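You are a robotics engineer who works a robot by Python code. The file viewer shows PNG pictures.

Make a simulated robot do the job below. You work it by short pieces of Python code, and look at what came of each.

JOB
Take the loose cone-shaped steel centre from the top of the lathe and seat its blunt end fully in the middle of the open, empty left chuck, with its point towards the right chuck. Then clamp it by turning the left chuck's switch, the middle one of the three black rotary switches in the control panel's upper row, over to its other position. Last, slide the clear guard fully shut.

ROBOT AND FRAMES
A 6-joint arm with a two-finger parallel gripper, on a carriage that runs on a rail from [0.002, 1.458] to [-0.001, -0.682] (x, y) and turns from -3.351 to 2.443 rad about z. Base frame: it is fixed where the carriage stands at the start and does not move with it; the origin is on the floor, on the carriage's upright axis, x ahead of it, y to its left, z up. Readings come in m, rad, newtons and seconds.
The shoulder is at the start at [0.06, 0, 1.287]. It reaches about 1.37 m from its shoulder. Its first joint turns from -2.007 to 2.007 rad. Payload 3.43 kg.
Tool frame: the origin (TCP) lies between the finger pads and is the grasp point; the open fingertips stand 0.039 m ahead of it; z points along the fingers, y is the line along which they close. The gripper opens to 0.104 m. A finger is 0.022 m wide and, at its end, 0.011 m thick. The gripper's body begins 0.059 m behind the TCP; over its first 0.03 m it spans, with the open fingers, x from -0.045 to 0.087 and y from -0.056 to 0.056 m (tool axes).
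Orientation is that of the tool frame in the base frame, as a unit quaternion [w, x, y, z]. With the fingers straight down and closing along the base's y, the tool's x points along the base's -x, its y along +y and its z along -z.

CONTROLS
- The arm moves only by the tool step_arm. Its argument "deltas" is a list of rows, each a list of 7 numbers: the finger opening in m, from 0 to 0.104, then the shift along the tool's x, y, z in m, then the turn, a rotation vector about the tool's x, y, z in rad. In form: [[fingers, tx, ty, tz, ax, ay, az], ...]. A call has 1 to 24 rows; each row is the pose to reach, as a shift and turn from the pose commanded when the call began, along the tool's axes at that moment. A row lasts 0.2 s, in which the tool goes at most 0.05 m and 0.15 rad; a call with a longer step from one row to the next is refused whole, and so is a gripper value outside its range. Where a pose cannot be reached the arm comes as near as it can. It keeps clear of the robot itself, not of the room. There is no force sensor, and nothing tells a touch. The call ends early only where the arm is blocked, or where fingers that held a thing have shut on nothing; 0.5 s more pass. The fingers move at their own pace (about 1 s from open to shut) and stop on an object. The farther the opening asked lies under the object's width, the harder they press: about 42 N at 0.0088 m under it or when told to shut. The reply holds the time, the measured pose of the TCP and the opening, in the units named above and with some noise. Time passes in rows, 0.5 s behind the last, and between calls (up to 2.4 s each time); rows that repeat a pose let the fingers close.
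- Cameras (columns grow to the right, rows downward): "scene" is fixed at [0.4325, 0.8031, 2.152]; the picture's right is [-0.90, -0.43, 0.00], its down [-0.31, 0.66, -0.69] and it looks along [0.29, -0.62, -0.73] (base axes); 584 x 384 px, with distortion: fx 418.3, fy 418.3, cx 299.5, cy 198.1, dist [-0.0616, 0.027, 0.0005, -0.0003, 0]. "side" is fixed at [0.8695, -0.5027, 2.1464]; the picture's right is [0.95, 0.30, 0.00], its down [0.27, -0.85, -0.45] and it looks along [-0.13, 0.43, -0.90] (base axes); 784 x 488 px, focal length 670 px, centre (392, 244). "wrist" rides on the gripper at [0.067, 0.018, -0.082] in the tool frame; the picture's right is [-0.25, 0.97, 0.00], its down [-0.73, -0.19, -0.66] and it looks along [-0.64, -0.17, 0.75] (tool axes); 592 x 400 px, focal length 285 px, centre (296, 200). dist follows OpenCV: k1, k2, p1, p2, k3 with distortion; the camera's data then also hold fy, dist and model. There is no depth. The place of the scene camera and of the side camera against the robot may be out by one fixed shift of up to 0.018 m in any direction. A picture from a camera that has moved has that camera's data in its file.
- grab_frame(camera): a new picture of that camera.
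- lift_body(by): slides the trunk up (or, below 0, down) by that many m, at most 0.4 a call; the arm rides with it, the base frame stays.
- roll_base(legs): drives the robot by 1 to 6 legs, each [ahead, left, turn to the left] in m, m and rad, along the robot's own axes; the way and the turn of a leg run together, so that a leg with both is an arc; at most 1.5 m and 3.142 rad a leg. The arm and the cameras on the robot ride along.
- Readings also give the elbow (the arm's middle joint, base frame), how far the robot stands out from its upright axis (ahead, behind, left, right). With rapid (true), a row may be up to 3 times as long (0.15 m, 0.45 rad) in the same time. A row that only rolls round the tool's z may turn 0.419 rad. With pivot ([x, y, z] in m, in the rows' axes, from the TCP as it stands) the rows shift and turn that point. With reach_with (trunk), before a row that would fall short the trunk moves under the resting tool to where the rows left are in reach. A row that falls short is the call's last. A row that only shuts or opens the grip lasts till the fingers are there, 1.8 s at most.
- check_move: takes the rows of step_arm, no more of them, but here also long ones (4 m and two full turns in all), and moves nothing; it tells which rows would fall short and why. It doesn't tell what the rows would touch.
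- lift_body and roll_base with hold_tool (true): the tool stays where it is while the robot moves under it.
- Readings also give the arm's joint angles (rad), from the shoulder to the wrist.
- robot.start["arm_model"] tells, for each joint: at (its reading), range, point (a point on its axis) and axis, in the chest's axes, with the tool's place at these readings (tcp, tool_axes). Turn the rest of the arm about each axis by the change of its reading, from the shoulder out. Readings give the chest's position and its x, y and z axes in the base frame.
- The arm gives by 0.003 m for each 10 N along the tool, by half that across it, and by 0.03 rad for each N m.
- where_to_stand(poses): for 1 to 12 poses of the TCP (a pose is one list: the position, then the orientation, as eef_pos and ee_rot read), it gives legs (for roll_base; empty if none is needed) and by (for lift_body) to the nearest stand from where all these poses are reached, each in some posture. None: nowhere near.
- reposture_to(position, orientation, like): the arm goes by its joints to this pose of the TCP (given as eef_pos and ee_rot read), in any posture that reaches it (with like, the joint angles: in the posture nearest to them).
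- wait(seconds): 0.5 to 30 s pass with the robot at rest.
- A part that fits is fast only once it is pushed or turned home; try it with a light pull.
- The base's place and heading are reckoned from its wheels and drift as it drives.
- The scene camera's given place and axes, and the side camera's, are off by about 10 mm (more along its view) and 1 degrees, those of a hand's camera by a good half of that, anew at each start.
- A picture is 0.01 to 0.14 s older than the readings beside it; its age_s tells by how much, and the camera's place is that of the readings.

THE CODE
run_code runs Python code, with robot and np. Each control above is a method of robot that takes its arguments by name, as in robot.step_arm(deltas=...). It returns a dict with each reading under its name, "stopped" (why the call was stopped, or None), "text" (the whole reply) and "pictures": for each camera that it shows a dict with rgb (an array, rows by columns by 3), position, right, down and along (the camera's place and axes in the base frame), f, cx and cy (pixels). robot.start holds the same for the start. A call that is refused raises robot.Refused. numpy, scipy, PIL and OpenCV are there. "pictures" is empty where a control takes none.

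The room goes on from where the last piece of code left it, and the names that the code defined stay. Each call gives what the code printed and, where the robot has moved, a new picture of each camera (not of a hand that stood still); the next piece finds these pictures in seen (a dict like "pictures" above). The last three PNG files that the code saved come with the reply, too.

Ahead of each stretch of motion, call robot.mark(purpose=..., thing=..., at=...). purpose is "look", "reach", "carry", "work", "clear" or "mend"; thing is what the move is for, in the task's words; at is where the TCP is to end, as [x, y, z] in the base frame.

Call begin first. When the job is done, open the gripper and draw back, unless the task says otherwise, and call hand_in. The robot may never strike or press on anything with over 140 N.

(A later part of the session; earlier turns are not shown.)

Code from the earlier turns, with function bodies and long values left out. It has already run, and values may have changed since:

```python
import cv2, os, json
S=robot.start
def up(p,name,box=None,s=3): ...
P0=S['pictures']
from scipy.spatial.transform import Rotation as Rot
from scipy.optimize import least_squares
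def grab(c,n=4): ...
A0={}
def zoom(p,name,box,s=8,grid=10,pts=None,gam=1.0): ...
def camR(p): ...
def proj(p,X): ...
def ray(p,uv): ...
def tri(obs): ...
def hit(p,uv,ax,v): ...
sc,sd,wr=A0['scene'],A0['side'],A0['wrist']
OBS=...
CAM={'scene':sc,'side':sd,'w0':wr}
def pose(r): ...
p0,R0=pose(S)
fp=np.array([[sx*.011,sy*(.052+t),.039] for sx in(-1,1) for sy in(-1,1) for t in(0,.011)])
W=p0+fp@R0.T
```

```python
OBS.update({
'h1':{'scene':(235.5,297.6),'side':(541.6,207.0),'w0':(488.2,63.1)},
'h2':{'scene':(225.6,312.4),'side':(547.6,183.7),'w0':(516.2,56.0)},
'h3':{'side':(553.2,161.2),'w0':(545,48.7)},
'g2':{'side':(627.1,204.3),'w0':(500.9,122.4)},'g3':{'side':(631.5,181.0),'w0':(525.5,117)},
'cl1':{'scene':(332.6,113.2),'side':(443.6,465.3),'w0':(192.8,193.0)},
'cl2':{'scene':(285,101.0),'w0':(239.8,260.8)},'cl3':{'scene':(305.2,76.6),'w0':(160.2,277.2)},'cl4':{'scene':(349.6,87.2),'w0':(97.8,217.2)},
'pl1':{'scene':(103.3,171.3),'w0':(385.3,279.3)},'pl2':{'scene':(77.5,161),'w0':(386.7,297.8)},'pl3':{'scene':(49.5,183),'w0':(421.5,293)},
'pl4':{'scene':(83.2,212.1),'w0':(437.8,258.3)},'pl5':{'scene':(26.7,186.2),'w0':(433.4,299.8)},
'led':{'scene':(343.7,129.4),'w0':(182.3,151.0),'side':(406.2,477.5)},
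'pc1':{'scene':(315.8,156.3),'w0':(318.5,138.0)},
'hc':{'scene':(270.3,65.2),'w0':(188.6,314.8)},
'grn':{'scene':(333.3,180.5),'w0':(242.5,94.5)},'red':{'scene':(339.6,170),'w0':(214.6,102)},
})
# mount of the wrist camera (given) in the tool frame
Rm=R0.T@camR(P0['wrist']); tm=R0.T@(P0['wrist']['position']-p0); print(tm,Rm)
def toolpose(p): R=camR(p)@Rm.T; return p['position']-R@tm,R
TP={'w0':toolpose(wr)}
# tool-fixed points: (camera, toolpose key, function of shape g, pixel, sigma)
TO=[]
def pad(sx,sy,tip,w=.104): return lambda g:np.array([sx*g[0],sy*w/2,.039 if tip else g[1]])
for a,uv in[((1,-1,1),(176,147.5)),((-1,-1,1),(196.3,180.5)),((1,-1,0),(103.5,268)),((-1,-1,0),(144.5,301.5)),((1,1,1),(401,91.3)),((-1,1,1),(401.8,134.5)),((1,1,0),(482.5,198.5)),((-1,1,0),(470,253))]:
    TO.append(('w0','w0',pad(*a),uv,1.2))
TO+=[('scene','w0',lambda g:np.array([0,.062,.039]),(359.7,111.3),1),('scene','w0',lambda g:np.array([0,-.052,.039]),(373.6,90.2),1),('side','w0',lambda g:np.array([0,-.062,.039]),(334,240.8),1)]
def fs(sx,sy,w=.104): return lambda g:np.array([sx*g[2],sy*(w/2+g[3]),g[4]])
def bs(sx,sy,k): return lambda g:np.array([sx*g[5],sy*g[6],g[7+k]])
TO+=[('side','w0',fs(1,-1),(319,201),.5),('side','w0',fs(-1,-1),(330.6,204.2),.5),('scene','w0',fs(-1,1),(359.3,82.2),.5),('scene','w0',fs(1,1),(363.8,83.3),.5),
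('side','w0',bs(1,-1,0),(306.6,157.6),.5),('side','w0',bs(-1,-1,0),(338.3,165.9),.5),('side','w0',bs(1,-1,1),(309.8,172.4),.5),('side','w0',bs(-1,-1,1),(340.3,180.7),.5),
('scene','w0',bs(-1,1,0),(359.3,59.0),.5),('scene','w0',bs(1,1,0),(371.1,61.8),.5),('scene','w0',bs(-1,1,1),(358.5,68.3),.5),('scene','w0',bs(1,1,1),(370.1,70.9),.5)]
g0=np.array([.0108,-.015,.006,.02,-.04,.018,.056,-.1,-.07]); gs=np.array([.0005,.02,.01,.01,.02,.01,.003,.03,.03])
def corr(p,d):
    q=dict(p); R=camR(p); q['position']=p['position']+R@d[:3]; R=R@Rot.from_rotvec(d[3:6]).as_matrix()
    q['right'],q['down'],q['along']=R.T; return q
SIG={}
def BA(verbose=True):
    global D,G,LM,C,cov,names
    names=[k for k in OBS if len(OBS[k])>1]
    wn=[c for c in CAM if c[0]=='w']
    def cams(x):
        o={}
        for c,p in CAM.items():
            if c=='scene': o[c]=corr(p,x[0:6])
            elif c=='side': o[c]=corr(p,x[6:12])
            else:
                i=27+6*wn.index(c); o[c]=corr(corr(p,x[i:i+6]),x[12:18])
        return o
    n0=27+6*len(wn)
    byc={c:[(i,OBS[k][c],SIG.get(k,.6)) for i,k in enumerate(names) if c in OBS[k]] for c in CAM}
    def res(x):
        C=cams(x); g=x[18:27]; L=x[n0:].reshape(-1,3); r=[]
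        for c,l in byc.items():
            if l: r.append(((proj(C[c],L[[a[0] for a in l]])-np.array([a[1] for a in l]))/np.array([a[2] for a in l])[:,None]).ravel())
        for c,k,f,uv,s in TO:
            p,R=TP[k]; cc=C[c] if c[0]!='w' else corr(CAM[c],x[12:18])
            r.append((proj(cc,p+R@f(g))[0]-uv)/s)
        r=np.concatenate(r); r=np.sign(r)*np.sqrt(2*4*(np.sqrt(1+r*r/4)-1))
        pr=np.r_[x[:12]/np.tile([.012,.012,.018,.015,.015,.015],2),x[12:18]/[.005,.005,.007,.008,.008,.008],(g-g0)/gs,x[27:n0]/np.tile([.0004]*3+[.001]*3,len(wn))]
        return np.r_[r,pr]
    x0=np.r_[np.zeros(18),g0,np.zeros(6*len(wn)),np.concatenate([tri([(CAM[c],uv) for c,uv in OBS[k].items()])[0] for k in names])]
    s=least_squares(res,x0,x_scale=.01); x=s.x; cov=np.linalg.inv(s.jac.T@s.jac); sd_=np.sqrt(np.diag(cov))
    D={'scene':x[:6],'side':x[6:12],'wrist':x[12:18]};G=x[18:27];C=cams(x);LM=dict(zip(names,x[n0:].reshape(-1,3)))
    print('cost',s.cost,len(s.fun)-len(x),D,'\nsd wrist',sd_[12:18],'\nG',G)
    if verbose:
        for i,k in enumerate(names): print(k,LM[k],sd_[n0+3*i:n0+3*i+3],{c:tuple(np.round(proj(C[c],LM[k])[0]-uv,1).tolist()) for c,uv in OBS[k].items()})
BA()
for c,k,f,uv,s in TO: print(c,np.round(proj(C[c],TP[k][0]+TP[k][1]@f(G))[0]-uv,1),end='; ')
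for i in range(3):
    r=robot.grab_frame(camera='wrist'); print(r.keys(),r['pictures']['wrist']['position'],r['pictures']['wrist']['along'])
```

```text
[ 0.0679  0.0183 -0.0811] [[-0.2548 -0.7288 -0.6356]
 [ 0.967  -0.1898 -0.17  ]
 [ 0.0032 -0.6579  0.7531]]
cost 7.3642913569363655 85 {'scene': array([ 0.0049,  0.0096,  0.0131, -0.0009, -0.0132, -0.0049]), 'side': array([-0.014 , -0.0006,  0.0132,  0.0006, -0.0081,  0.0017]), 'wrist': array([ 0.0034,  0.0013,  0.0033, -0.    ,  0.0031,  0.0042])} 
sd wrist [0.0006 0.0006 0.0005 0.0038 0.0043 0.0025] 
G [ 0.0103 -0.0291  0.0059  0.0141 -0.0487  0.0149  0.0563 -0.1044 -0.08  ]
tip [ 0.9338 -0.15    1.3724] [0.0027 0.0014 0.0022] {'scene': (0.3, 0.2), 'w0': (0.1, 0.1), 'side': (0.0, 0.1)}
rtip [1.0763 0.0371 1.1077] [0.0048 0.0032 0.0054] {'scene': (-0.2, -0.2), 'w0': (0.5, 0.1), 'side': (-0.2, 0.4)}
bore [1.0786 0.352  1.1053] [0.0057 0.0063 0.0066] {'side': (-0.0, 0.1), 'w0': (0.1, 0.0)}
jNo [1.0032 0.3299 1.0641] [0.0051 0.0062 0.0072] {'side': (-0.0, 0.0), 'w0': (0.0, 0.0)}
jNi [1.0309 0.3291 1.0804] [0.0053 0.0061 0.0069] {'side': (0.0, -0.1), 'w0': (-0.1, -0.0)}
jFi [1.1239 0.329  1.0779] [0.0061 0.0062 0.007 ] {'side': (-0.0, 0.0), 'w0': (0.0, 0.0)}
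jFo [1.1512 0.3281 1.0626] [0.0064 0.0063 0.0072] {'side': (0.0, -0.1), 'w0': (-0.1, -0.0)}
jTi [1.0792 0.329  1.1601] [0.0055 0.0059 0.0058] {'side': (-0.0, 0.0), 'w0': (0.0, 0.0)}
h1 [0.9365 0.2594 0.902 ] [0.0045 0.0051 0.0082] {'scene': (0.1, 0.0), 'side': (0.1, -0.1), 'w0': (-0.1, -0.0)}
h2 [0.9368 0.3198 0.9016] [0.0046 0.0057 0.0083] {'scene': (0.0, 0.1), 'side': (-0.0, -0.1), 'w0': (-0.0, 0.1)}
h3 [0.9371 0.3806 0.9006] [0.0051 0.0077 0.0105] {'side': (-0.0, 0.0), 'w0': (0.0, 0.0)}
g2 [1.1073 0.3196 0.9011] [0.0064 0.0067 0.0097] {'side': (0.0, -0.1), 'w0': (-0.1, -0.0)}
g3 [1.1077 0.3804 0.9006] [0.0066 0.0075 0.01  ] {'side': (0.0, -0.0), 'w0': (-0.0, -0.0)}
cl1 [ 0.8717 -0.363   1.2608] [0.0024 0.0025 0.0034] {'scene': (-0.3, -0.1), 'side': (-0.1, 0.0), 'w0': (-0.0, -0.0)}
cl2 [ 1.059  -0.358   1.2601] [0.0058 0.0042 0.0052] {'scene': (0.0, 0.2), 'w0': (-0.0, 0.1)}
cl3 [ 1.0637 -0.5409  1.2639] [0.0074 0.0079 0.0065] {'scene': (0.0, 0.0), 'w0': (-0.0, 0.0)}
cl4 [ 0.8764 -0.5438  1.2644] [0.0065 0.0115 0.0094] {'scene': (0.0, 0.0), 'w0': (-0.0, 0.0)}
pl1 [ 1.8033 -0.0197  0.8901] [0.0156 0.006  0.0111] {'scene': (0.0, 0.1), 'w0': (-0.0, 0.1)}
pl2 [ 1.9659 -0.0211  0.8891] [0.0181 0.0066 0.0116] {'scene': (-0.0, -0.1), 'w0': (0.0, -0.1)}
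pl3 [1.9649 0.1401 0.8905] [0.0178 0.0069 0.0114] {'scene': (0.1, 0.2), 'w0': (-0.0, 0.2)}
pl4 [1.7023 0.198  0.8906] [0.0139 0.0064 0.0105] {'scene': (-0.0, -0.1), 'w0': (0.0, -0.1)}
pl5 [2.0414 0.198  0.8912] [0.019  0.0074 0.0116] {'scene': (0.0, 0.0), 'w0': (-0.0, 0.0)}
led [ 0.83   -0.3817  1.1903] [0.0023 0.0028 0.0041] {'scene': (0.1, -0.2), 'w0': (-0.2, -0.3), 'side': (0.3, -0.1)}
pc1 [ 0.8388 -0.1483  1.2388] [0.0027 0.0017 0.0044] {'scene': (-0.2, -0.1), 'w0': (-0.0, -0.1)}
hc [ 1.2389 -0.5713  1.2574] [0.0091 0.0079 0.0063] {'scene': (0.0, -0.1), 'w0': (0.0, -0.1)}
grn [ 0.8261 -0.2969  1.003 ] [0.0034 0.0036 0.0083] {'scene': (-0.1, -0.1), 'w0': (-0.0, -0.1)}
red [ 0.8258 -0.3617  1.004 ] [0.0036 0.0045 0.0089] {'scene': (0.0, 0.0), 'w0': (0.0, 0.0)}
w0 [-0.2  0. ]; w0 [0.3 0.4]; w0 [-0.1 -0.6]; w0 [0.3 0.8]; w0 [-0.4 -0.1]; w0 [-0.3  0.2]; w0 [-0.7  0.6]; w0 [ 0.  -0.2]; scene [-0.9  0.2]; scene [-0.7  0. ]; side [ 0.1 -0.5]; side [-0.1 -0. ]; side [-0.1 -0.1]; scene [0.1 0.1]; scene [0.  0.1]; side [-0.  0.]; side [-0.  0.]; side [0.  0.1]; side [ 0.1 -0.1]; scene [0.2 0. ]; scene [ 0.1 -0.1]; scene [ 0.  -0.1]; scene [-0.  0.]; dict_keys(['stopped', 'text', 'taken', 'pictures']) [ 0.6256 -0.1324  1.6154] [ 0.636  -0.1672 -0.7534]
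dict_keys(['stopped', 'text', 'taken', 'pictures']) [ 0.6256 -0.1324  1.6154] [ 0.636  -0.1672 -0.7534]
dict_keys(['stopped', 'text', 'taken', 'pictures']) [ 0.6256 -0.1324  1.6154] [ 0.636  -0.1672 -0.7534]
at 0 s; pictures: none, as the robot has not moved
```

```python
def circ(c,r,ax,n=120):
    ax=np.array(ax,float); a=np.cross(ax,[1,0,0] if abs(ax[0])<.9 else [0,1,0]); a/=np.linalg.norm(a); b=np.cross(ax,a); t=np.linspace(0,2*np.pi,n,endpoint=False)
    return np.array(c)+r*(np.outer(np.cos(t),a)+np.outer(np.sin(t),b))
def dcurve(P,uv):
    A=P;B=np.roll(P,-1,0);d=B-A;t=np.clip(((uv-A)*d).sum(1)/(d*d).sum(1),0,1);return np.linalg.norm(A+t[:,None]*d-uv,axis=1).min()
top={'w0':[(313,209.5),(318,204),(325.2,199.6),(332,198.3),(338.3,198.4),(346,201),(351,205.5),(354,212),(312.3,214)],
'side':[(510.6,311),(513,320),(520,330),(534,336.7),(546,334),(556,326),(559.5,316),(556,304),(531,291.7),(520,295.5),(513,303)],
'scene':[(279.4,132),(283,136.8),(288.3,138.3),(293,138),(296.6,136.2),(299.3,132.5)]}
bot={'w0':[(333,189.0),(325,190.2),(318,194),(313,200),(311.6,205),(341,190.4),(347,194.5),(351,200)],'side':[(508.6,318),(510.5,326),(516,335)],'scene':[(279.7,138),(282,141.2),(289.5,143.4),(295,142)]}
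def f(x):
    r=[]
    for z,ob in((x[3],top),(x[4],bot)):
        for c,l in ob.items():
            P=proj(C[c],circ([x[0],x[1],z],x[2],[0,0,1])); r+=[dcurve(P,np.array(u)) for u in l]
    return r
s=least_squares(f,[.934,-.15,.033,1.31,1.285],x_scale=.01);print(s.x,np.round(s.fun,1))
cx_,cy_,rc,zt,zb=s.x
print('spigot edge',hit(C['scene'],(289.6,144.7),2,1.258),np.linalg.norm(hit(C['scene'],(289.6,144.7),2,1.258)[:2]-s.x[:2]))
ctr=(LM['jNi']+LM['jFi']+LM['jTi'])/3;print(ctr)
for nm,uv in dict(T1=(647,127),T2=(659.7,130),T3=(659.5,106),T4=(672,109),N1=(623.2,138.3),N2=(626.3,146),F1=(665.3,148.8),F2=(655.5,153.3)).items():
    X=hit(C['side'],uv,1,.329)-ctr;print(nm,X,np.hypot(X[0],X[2]))
for uv in[(642.3,131),(653.7,131.5),(627.3,131),(668.5,133)]: print(hit(C['side'],uv,1,.352)-ctr)
print('jaw base',tri([(C['side'],(666.3,141)),(C['w0'],(564,162.8))]),tri([(C['side'],(665.3,148.8)),(C['w0'],(553.5,167))]))
print('box corner',tri([(C['side'],(541.5,141.5)),(C['w0'],(570.5,34))]),tri([(C['side'],(574.5,43)),(C['scene'],(204,274))]))
print('housing corner',tri([(C['side'],(580.5,8)),(C['scene'],(192.7,282))]))
print('handle',tri([(C['side'],(505,32.5)),(C['scene'],(238,332))]),tri([(C['side'],(496,79.5)),(C['scene'],(243,353.5))]),tri([(C['side'],(514,84)),(C['scene'],(230,348))]))
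print('stop',tri([(C['scene'],(314.3,220.3)),(C['w0'],(321.5,67.5)),(C['side'],(441,348))]))
```

```text
[ 0.9342 -0.1499  0.0313  1.304   1.2829] [0.5 0.1 0.5 0.3 0.2 0.1 0.6 0.1 0.  0.3 0.6 0.4 0.2 0.9 0.3 0.7 0.7 0.1
 0.1 0.  0.1 0.  0.2 0.3 0.2 0.3 0.2 0.3 0.1 0.  0.1 0.1 0.8 0.4 0.1 0.4
 0.3 0.1 0.1 0.1 0.1]
spigot edge [ 0.9306 -0.1429  1.258 ] 0.00780952744869687
[1.078  0.329  1.1061]
T1 [-0.0106 -0.      0.0378] 0.039289563178187235
T2 [ 0.012  -0.      0.0379] 0.03979458940514262
T3 [-0.0093 -0.      0.0984] 0.09883476328296374
T4 [ 0.012  -0.      0.0982] 0.0989585674323431
N1 [-0.0394 -0.     -0.0088] 0.040330932652152644
N2 [-0.0275 -0.     -0.0287] 0.03977485375298869
F1 [ 0.0388 -0.     -0.0096] 0.03994488089834576
F2 [ 0.0275 -0.     -0.0292] 0.04010569452317659
[-0.0088  0.023  -0.0037]
[0.0103 0.023  0.0025]
[-0.0337  0.023  -0.0138]
[0.0355 0.023  0.008 ]
jaw base (array([1.1172, 0.3511, 1.0931]), [array([ 0.1, -0.5]), array([-0.5, -0. ])]) (array([1.1154, 0.3251, 1.1021]), [array([ 0. , -0.2]), array([-0.2, -0. ])])
box corner (array([0.9003, 0.3908, 0.9457]), [array([ 0. , -0.1]), array([-0.1,  0. ])]) (array([0.9016, 0.3874, 1.2449]), [array([ 0.4, -0.1]), array([0.3, 0.1])])
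housing corner (array([0.8948, 0.434 , 1.2796]), [array([ 0.3, -0.1]), array([0.2, 0.1])])
handle (array([0.7728, 0.4536, 1.1649]), [array([-0.3,  0.1]), array([-0.2, -0.1])]) (array([0.7744, 0.4529, 1.0312]), [array([ 0.2, -0. ]), array([0.1, 0. ])]) (array([0.8139, 0.4545, 1.0293]), [array([ 0.7, -0.1]), array([0.5, 0.1])])
stop (array([ 0.8235, -0.1194,  0.9587]), [array([ 0.1, -0.7]), array([ 0.3, -2.9]), array([2.6, 0.7])])
at 0 s; pictures: none, as the robot has not moved
```

```python
AM=S['arm_model']; chest=np.array([0,0,1.2869])
def FK(q):
    T=np.eye(4);pts=[]
    for i in range(7):
        a=np.array(AM['axis'][i]);p=np.array(AM['point'][i]);pts.append(T[:3,:3]@p+T[:3,3]+chest)
        if np.linalg.norm(a)<.5: continue
        R=Rot.from_rotvec(a/np.linalg.norm(a)*(q[i]-AM['at'][i])).as_matrix();M=np.eye(4);M[:3,:3]=R;M[:3,3]=p-R@p;T=T@M
    return T[:3,:3]@AM['tcp']+T[:3,3]+chest,T[:3,:3]@np.array(AM['tool_axes']).T,np.array(pts)
def IK(p,R,q0):
    def f(q):
        a,b,_=FK(q);return np.r_[a-p,.3*Rot.from_matrix(b.T@R).as_rotvec(),1e-4*(q-q0)]
    return least_squares(f,q0).x
cmd=[np.array([0.6939,-0.15,1.5338]),np.diag([-1.,1,-1])]
def rows_of(path):
    return [[float(w),*map(float,cmd[1].T@(p-cmd[0])),*map(float,Rot.from_matrix(cmd[1].T@R).as_rotvec())] for p,R,w in path]
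def slerp(Ra,Rb,t): return Ra@Rot.from_rotvec(t*Rot.from_matrix(Ra.T@Rb).as_rotvec()).as_matrix()
def bez(P,t):
    P=[np.array(p,float) for p in P]
    while len(P)>1: P=[a*(1-t)+b*t for a,b in zip(P,P[1:])]
    return P[0]
def ease(n,a=.25):
    t=np.arange(1,n+1)/n; v=1/(1-a)
    return np.where(t<a,v*t*t/(2*a),np.where(t>1-a,1-v*(1-t)**2/(2*a),v*(t-a/2)))
def steps(path):
    q=[(cmd[0],cmd[1],0)]+list(path)
    return max(np.linalg.norm(a[0]-b[0]) for a,b in zip(q,q[1:])),max(Rot.from_matrix(a[1].T@b[1]).magnitude() for a,b in zip(q,q[1:]))
last=S
def go(path,**kw):
    global last
    last=robot.step_arm(deltas=rows_of(path),**kw)
    cmd[0],cmd[1]=np.array(path[-1][0]),np.array(path[-1][1])
    p,R=pose(last); print(last['text']); print('stopped',last['stopped'],'err mm',(p-cmd[0])*1e3,'rot',Rot.from_matrix(R@cmd[1].T).as_rotvec())
    return last
def simq(path,q=None,every=3):
    q=np.array(last['joint angles'] if q is None else q,float)
    for i,(p,R,w) in enumerate(path):
        q=IK(p,R,q)
        if i%every==0 or i==len(path)-1: print(i,np.round(p,3),np.round(q,2),'elbow',np.round(FK(q)[2][3],2),'wrist',np.round(FK(q)[2][5],2))
    return q
al=np.radians(30);ca,sa=np.cos(al),np.sin(al)
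X_,Y_,Z_=np.eye(3)
Rg=np.c_[-sa*Y_+ca*Z_,-X_,-ca*Y_-sa*Z_]; Ri=np.c_[-ca*Y_-sa*Z_,-X_,sa*Y_-ca*Z_]
print(np.linalg.det(Rg),np.linalg.det(Ri))
pg=np.array([cx_,cy_-.0015,zb+.012])-.039*Rg[:,2]; ppre=pg-.07*Rg[:,2]
path1=[(bez([cmd[0],[.82,-.04,1.53],ppre-.08*Rg[:,2],ppre],t),slerp(cmd[1],Rg,min(1,t/.93)),.104) for t in ease(19)]
print(steps(path1)); q=simq(path1)
pi_=np.array([1.078,.352-.012,1.106-.0015])-.039*Ri[:,2]
q=simq([(bez([pg,pg+[0,0,.15],[1.078,.2,1.45],[1.078,.22,1.14],pi_],t),slerp(Rg,Ri,t),0) for t in np.linspace(0,1,10)],q,1)
print(robot.check_move(deltas=rows_of(path1))['text'])
```

```text
1.0 1.0
(np.float64(0.031806307402906325), 0.13759491280414843)
0 [ 0.697 -0.148  1.534] [ 0.23  0.28 -0.    1.82 -0.01  1.05 -0.23] elbow [ 0.29 -0.05  1.94] wrist [ 0.7  -0.15  1.75]
3 [ 0.738 -0.114  1.527] [ 0.13  0.35 -0.    1.73 -0.14  1.15 -0.25] elbow [ 0.34 -0.04  1.92] wrist [ 0.76 -0.09  1.74]
6 [ 0.809 -0.063  1.495] [-0.01  0.49 -0.    1.58 -0.35  1.3  -0.35] elbow [0.43 0.   1.87] wrist [0.85 0.01 1.69]
9 [ 0.87  -0.033  1.447] [-0.1   0.63 -0.    1.49 -0.58  1.39 -0.53] elbow [0.5  0.05 1.82] wrist [0.92 0.09 1.62]
12 [ 0.914 -0.027  1.396] [-0.15  0.73 -0.    1.47 -0.83  1.39 -0.71] elbow [0.55 0.07 1.77] wrist [0.94 0.13 1.53]
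15 [ 0.933 -0.045  1.359] [-0.16  0.78 -0.    1.55 -1.08  1.33 -0.84] elbow [0.57 0.08 1.75] wrist [0.93 0.14 1.47]
18 [ 0.934 -0.057  1.349] [-0.15  0.78  0.    1.55 -1.09  1.31 -0.83] elbow [0.57 0.08 1.74] wrist [0.93 0.13 1.46]
0 [ 0.934 -0.118  1.314] [-0.08  0.81  0.    1.59 -1.15  1.24 -0.79] elbow [0.59 0.04 1.73] wrist [0.93 0.07 1.42]
1 [ 0.943 -0.097  1.368] [-0.08  0.74 -0.    1.52 -0.96  1.2  -0.97] elbow [0.56 0.04 1.76] wrist [0.94 0.07 1.51]
2 [ 0.965 -0.048  1.395] [-0.1   0.73 -0.    1.4  -0.75  1.2  -1.12] elbow [0.55 0.05 1.77] wrist [0.97 0.09 1.56]
3 [0.993 0.015 1.394] [-0.13  0.77 -0.    1.29 -0.56  1.22 -1.21] elbow [0.57 0.07 1.75] wrist [0.99 0.12 1.58]
4 [1.02  0.082 1.369] [-0.16  0.82 -0.    1.19 -0.37  1.21 -1.27] elbow [0.59 0.09 1.72] wrist [1.02 0.15 1.57]
5 [1.044 0.143 1.323] [-0.18  0.89 -0.    1.12 -0.19  1.17 -1.31] elbow [0.61 0.1  1.69] wrist [1.04 0.18 1.53]
6 [1.062 0.196 1.266] [-0.19  0.96 -0.    1.09  0.    1.1  -1.38] elbow [0.64 0.11 1.65] wrist [1.06 0.2  1.48]
7 [1.073 0.241 1.206] [-0.2   1.02 -0.    1.08  0.2   1.02 -1.48] elbow [0.66 0.12 1.61] wrist [1.07 0.2  1.42]
8 [1.077 0.28  1.159] [-0.2   1.07 -0.    1.08  0.42  0.96 -1.61] elbow [0.68 0.13 1.58] wrist [1.08 0.21 1.36]
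9 [1.078 0.32  1.138] [-0.21  1.11 -0.    1.08  0.65  0.95 -1.75] elbow [0.68 0.13 1.55] wrist [1.08 0.21 1.32]
every row is in reach
at 0 s; pictures: scene, wrist, side
```

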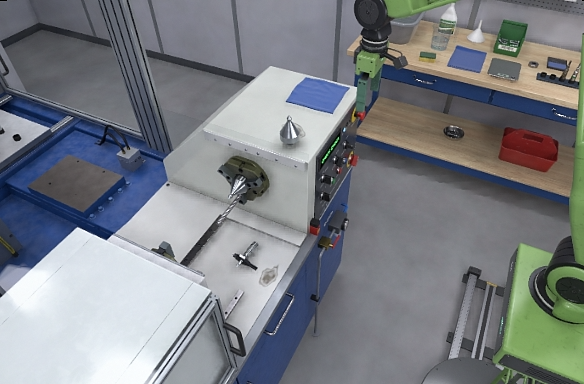

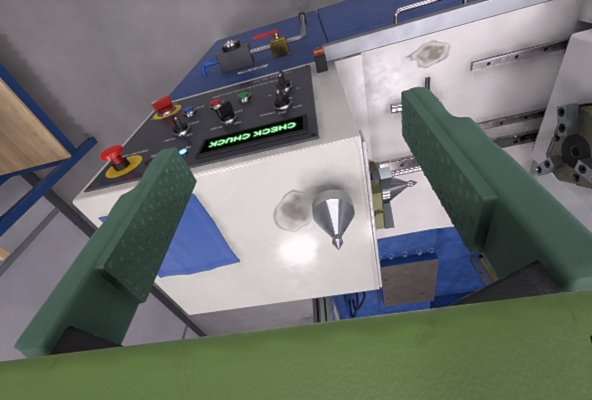

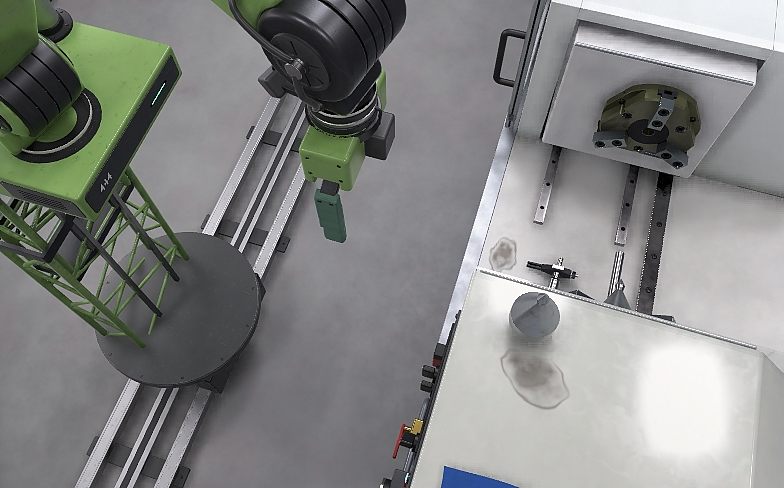

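```python
robot.mark(purpose='reach',thing='cone-shaped steel centre',at=pg.tolist())
go(path1)
A1={c:grab(c,4)[0] for c in('scene','side','wrist')}
w1=corr(A1['wrist'],D['wrist'])
M=np.r_[circ([cx_,cy_,zt],rc,Z_,40),circ([cx_,cy_,zb],rc,Z_,40),[LM['tip']]]
zoom(w1,'a.png',(0,0,592,400),3,20,pts=proj(w1,np.r_[M,list(LM.values())]))
u=proj(w1,M);b=(int(u[:,0].min())-20,max(0,int(u[:,1].min())-15),int(u[:,0].max())+20,int(u[:,1].max())+25)
zoom(w1,'b.png',b,8,pts=u)
```

```text
t: 4.2
eef_pos: [0.9348, -0.0569, 1.3487]
ee_rot: [0.353, 0.613, -0.612, 0.353]
width: 0.1041
joint angles: [-0.147, 0.785, 0.0, 1.552, -1.089, 1.312, -0.831]
elbow: [0.5725, 0.0746, 1.7442]
joints allow a turn about the tool's z of: [3.84, -2.094]
trunk travel left (down, up): [-0.902, 0.088]
robot x, y, heading: [-0.0047, 0.0006, 0.001]
stands out: [1.001, 0.304, 1.689, 0.912]
chest position: [0.0007, -0.0, 1.2868]
chest axes: [[1.0, 0.0, 0.0001], [0.0, 1.0, -0.0001], [-0.0001, 0.0001, 1.0]]
stopped None err mm [ 0.6215  0.0965 -0.7278] rot [0.0015 0.0007 0.0012]
at 4 s; pictures: scene, wrist, side, a.png, b.png
```

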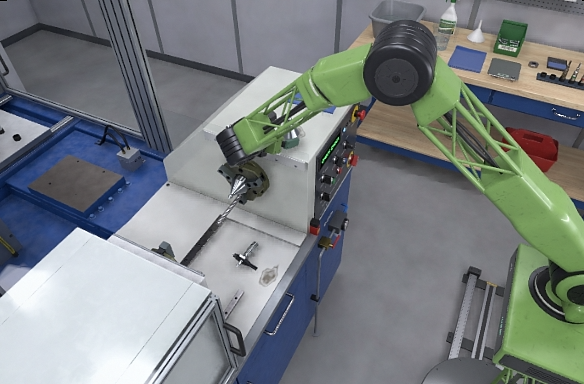

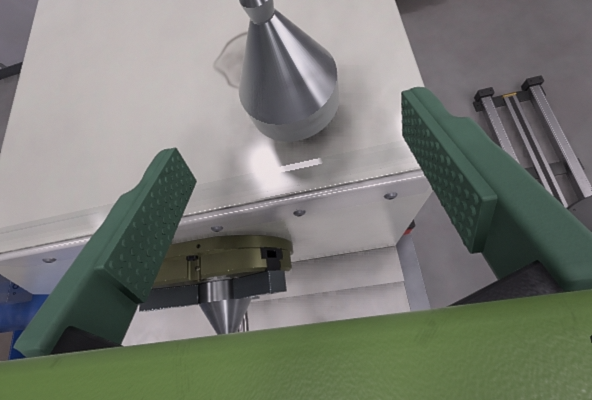

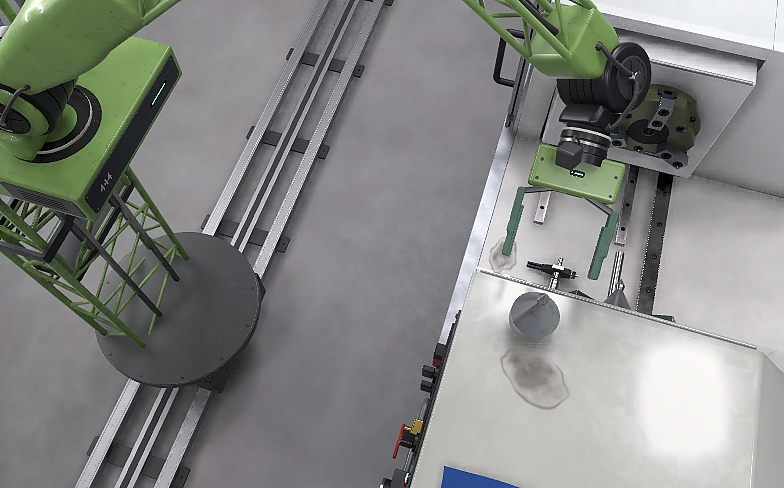

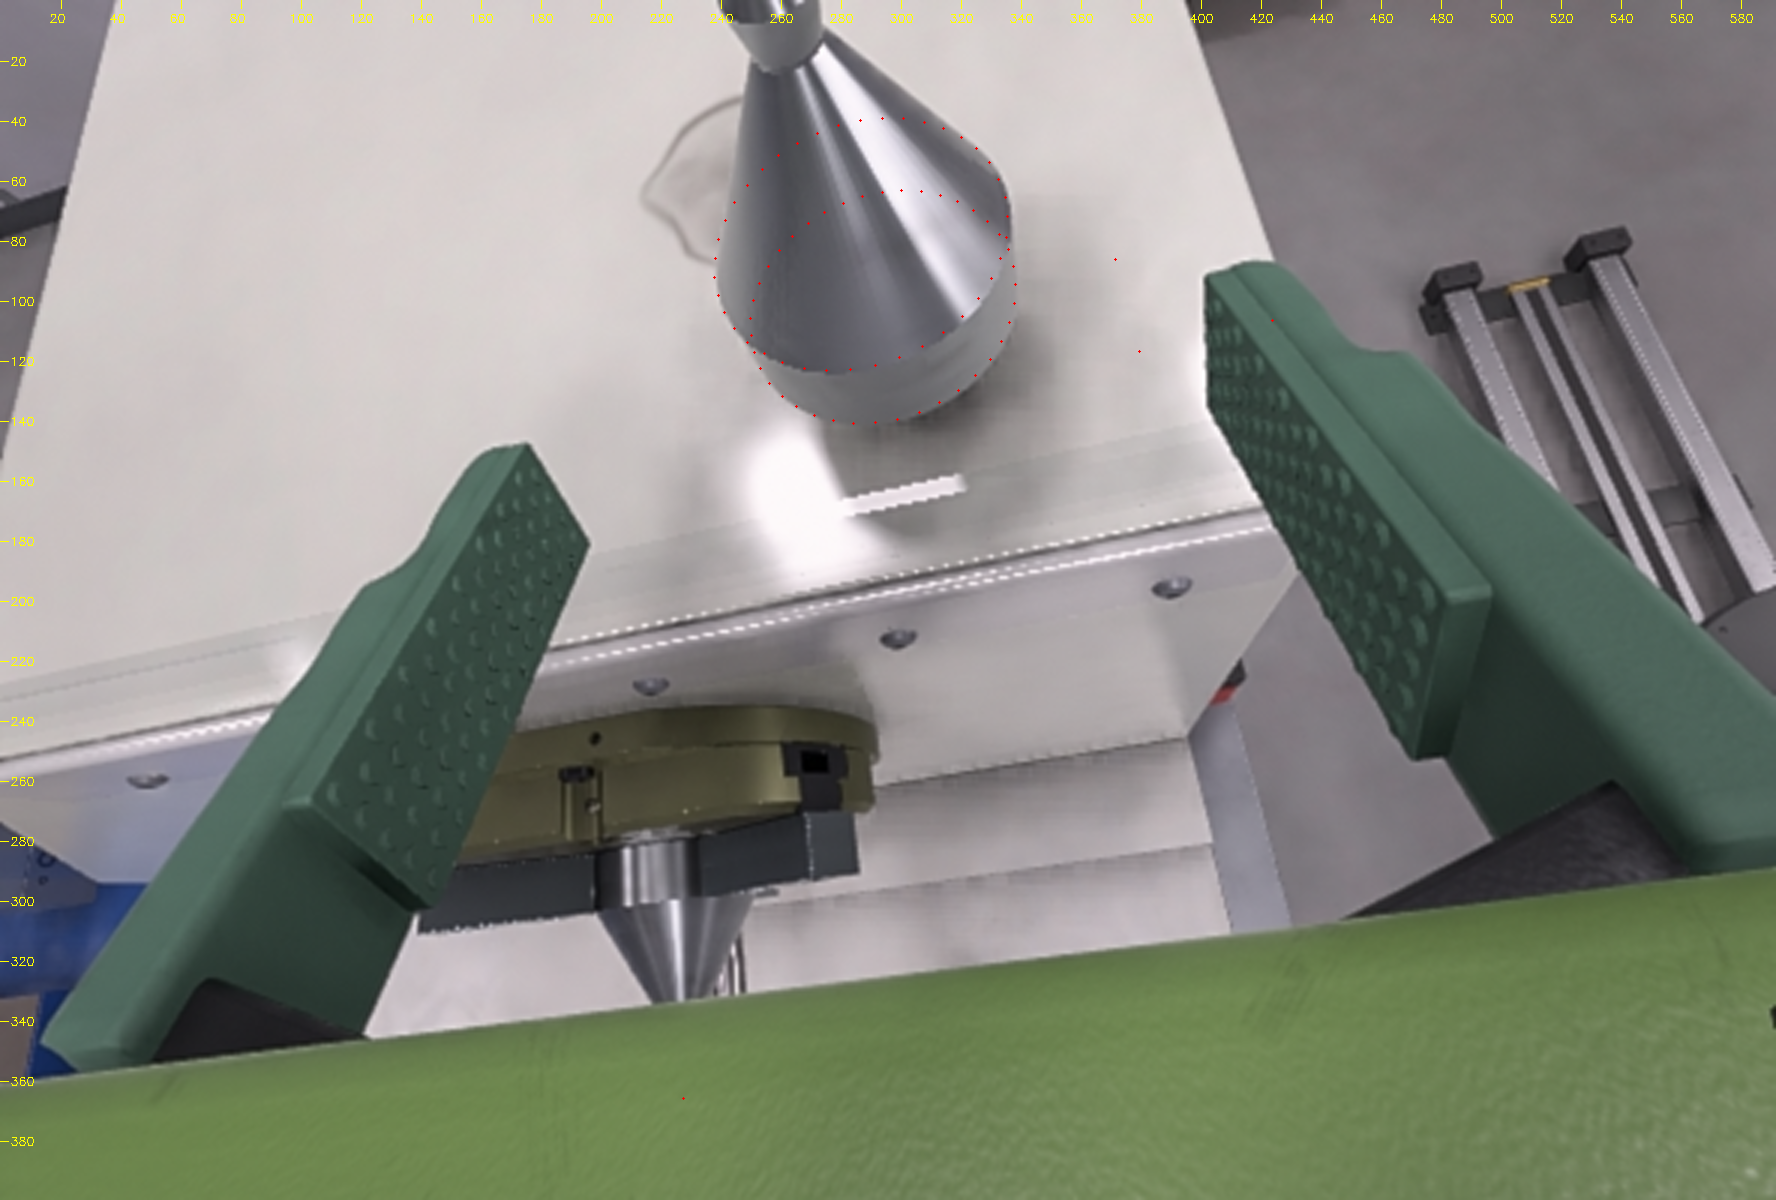

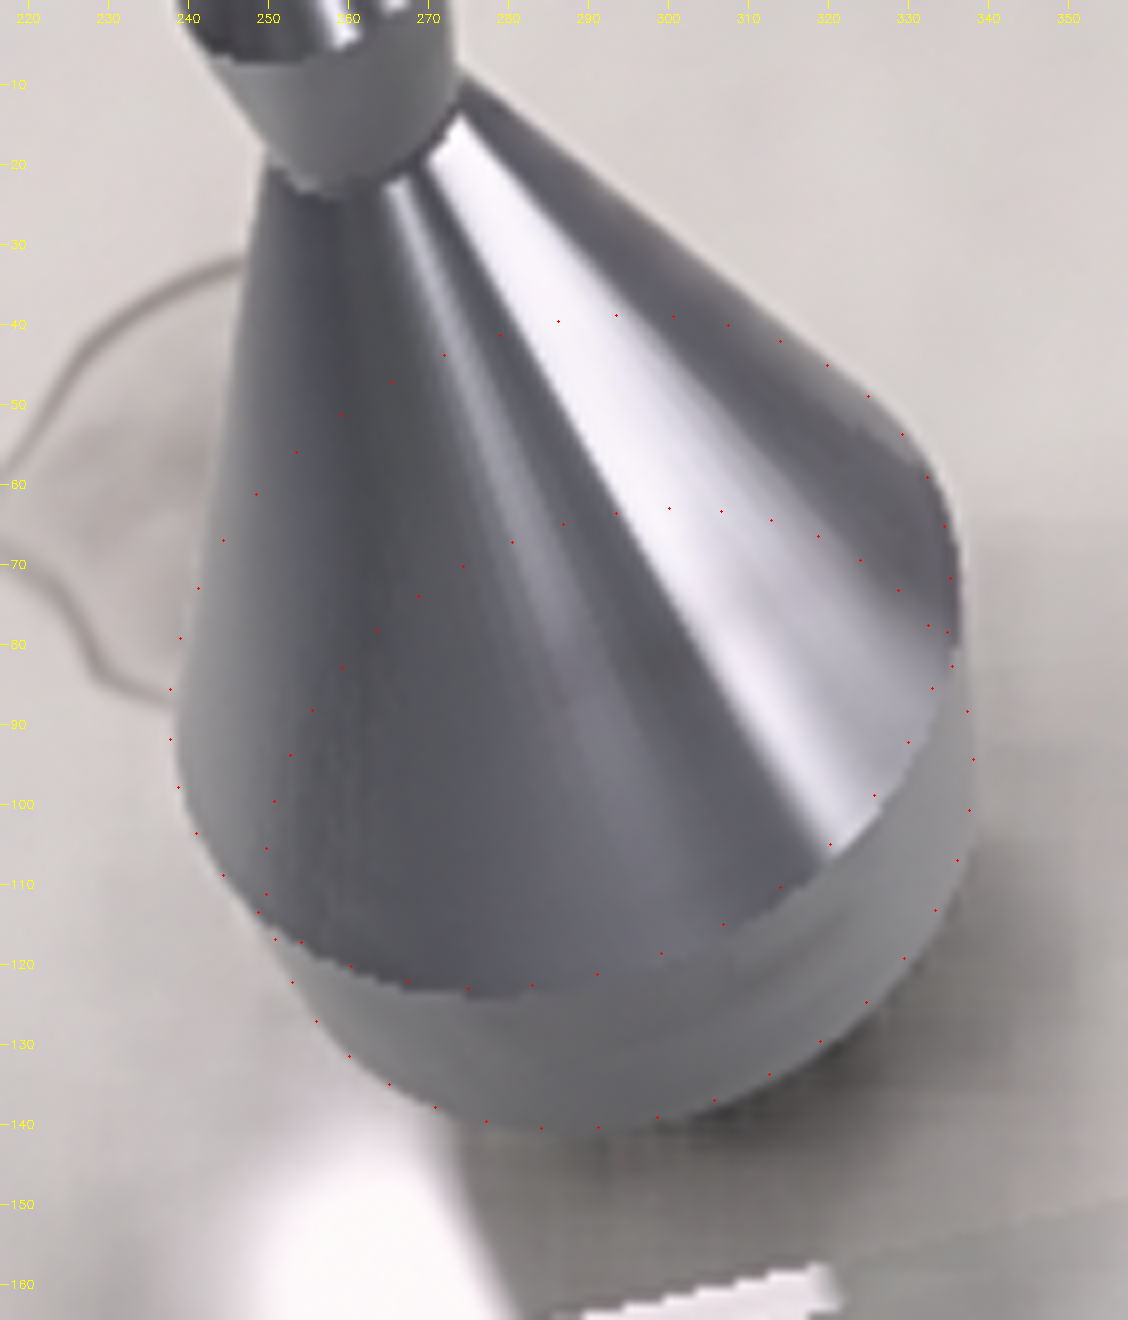

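```python
CAM['w1']=A1['wrist'];TP['w1']=toolpose(A1['wrist'])
p,R=TP['w1'];print(p,pose(last)[0])
zoom(A1['side'],'a.png',(490,120,650,300),8,pts=proj(C['side'],p+fp@R.T))
zoom(A1['wrist'],'b.png',(170,185,430,340),6,gam=.7)
zoom(A1['wrist'],'c.png',(460,60,592,220),7,gam=.7)
```

```text
[ 0.9339 -0.0564  1.3494] [ 0.9348 -0.0569  1.3487]
at 4 s; pictures: a.png, b.png, c.png
```

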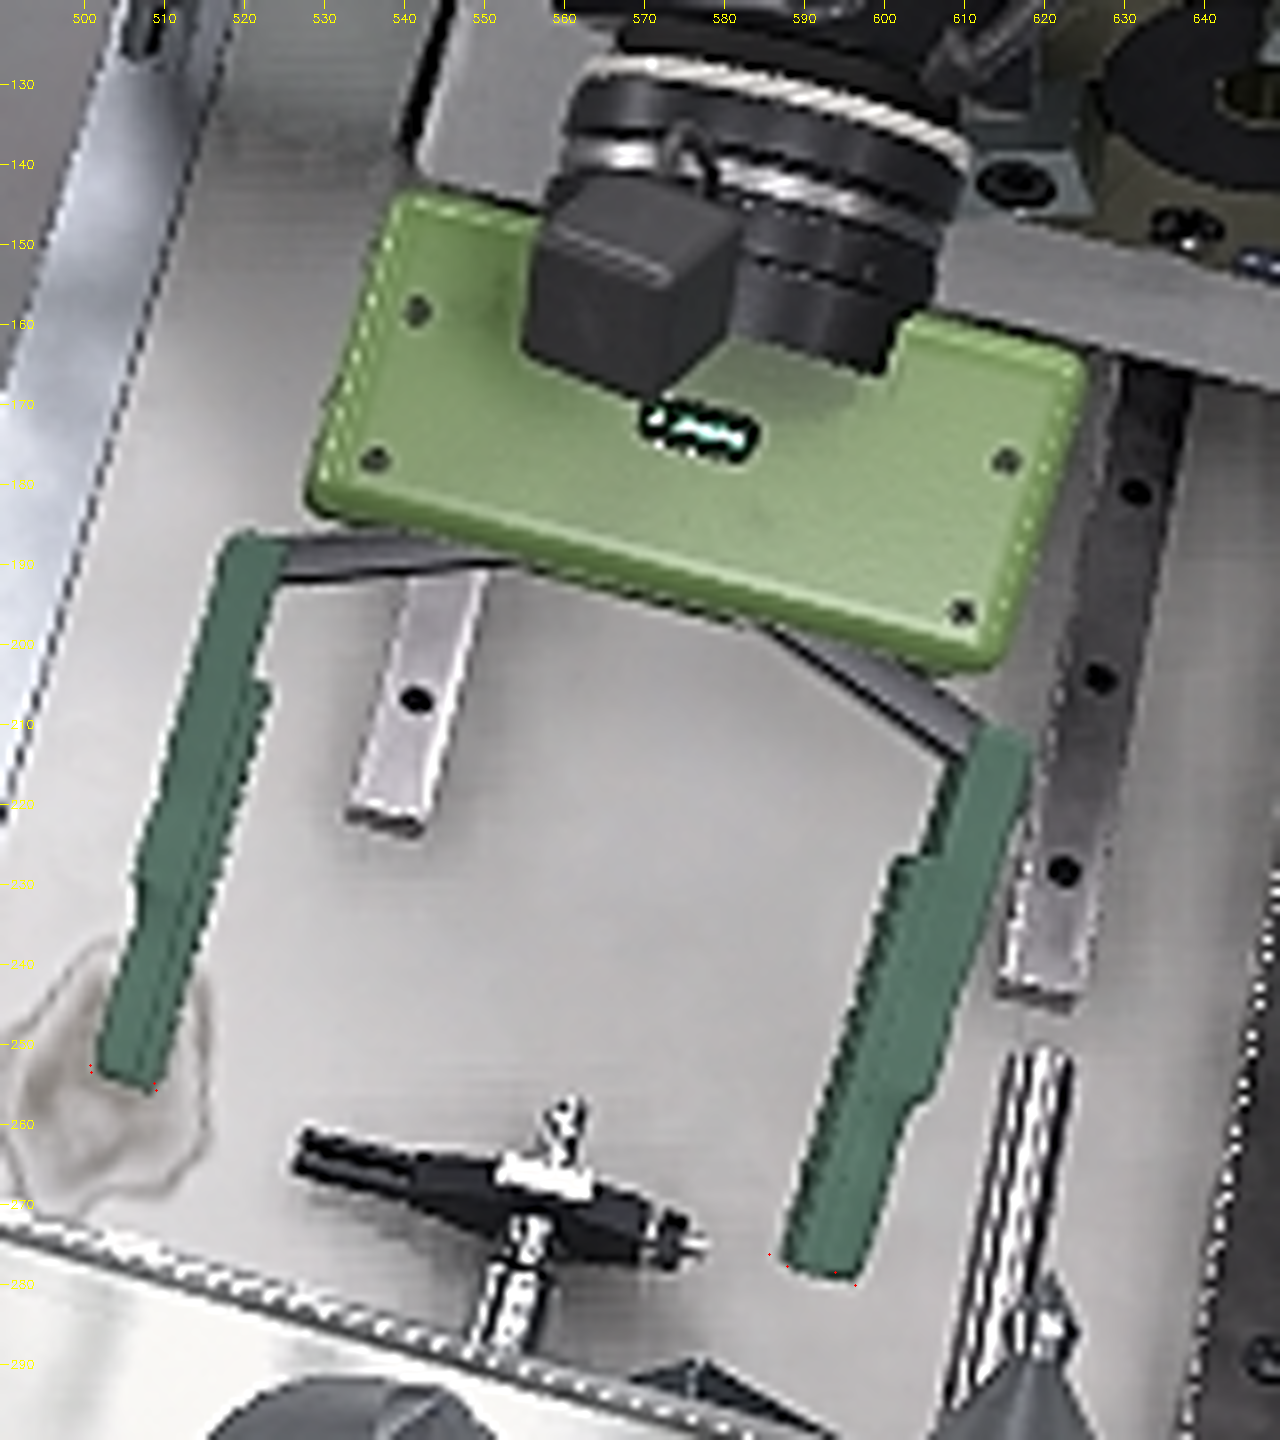

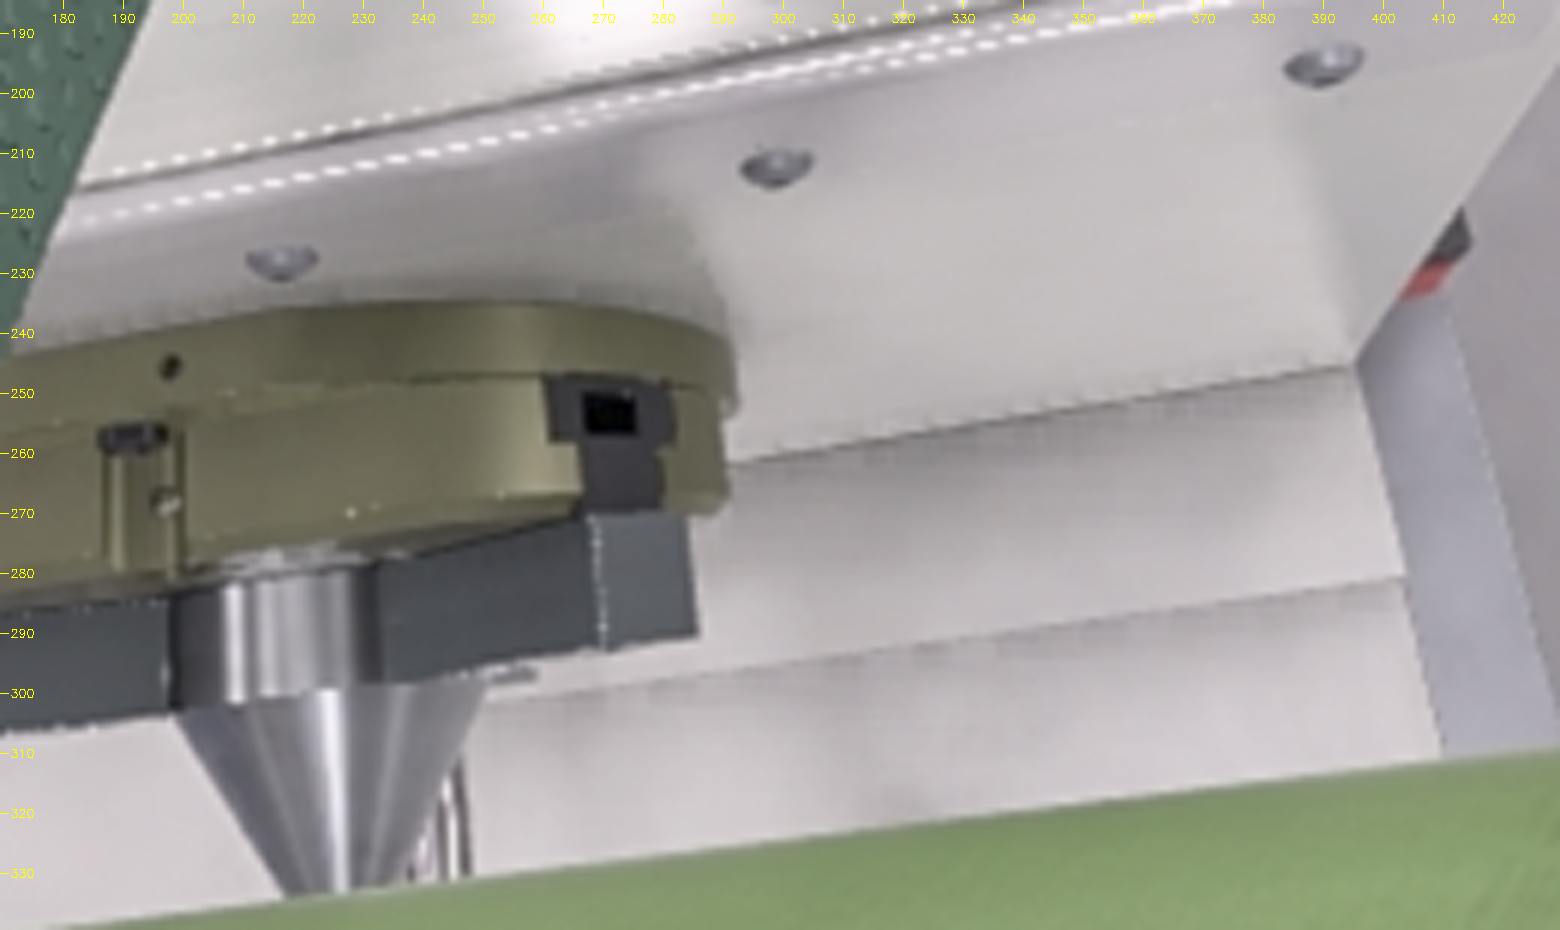

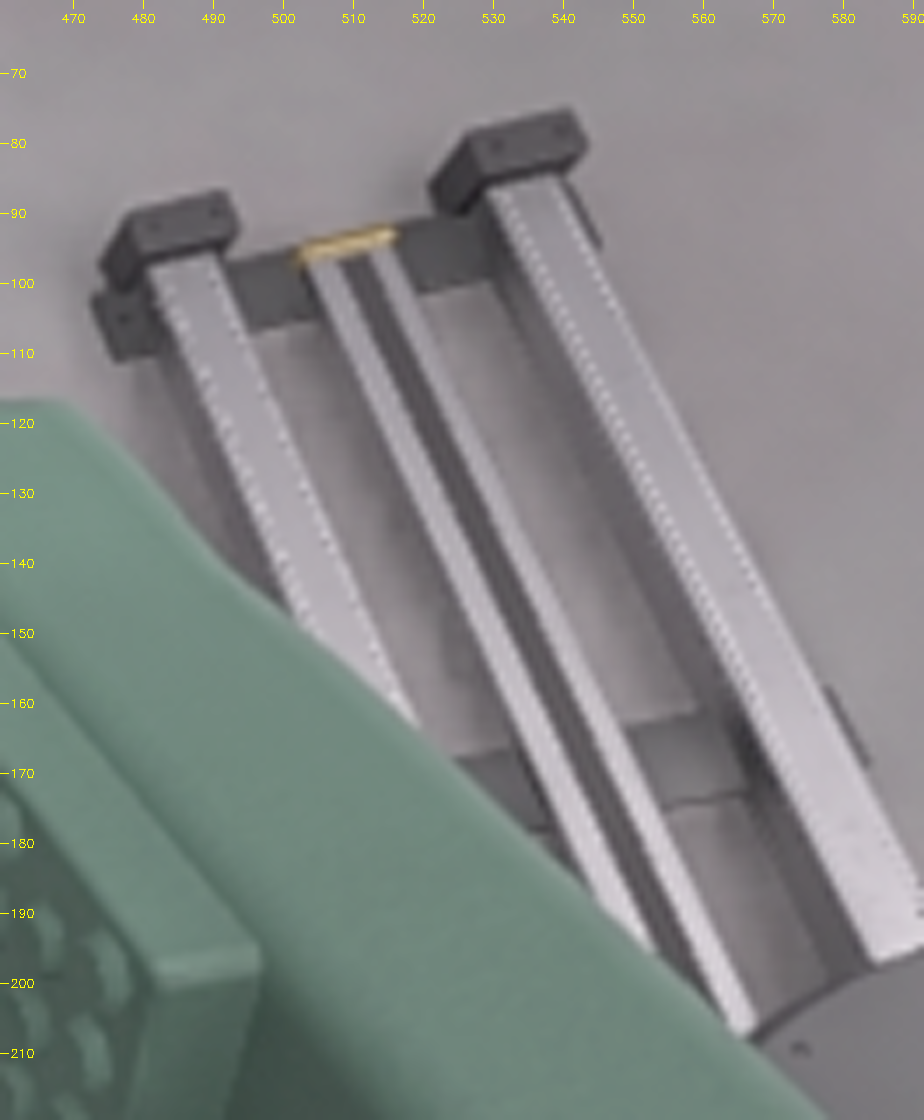

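```python
for p in (last['pictures'].get('wrist'),seen['wrist'],A1['wrist'],robot.grab_frame(camera='wrist')['pictures']['wrist']):
    if p is not None: print(p['position'],cmd[1].T@(p['position']-cmd[0]),(cmd[1].T@camR(p)).T.ravel())
print(FK(last['joint angles'])[0],cmd[0])
print(np.diag([-1,1,-1])@(wr['position']-[.6939,-.1499,1.5337]),(np.diag([-1,1,-1])@camR(wr)).T.ravel())
zoom(sc,'a.png',(440,255,520,360),10,gam=.7)
zoom(sc,'b.png',(205,130,315,210),12,gam=.7)
```

```text
[ 0.916  -0.02    1.4487] [ 0.0675  0.0182 -0.0817] [-0.2535  0.9673 -0.0005 -0.7297 -0.1916 -0.6564 -0.6351 -0.166   0.7544]
[ 0.916  -0.02    1.4487] [ 0.0675  0.0182 -0.0817] [-0.2535  0.9673 -0.0005 -0.7297 -0.1916 -0.6564 -0.6351 -0.166   0.7544]
[ 0.916  -0.02    1.4487] [ 0.0675  0.0182 -0.0817] [-0.2535  0.9673 -0.0005 -0.7297 -0.1916 -0.6564 -0.6351 -0.166   0.7544]
[ 0.9347 -0.0562  1.3493] [ 0.9342 -0.057   1.3494]
[ 0.0683  0.0175 -0.0817] [-0.2528  0.9675  0.0013 -0.7292 -0.1897 -0.6575 -0.6359 -0.1672  0.7534]
at 4 s; pictures: a.png, b.png
```

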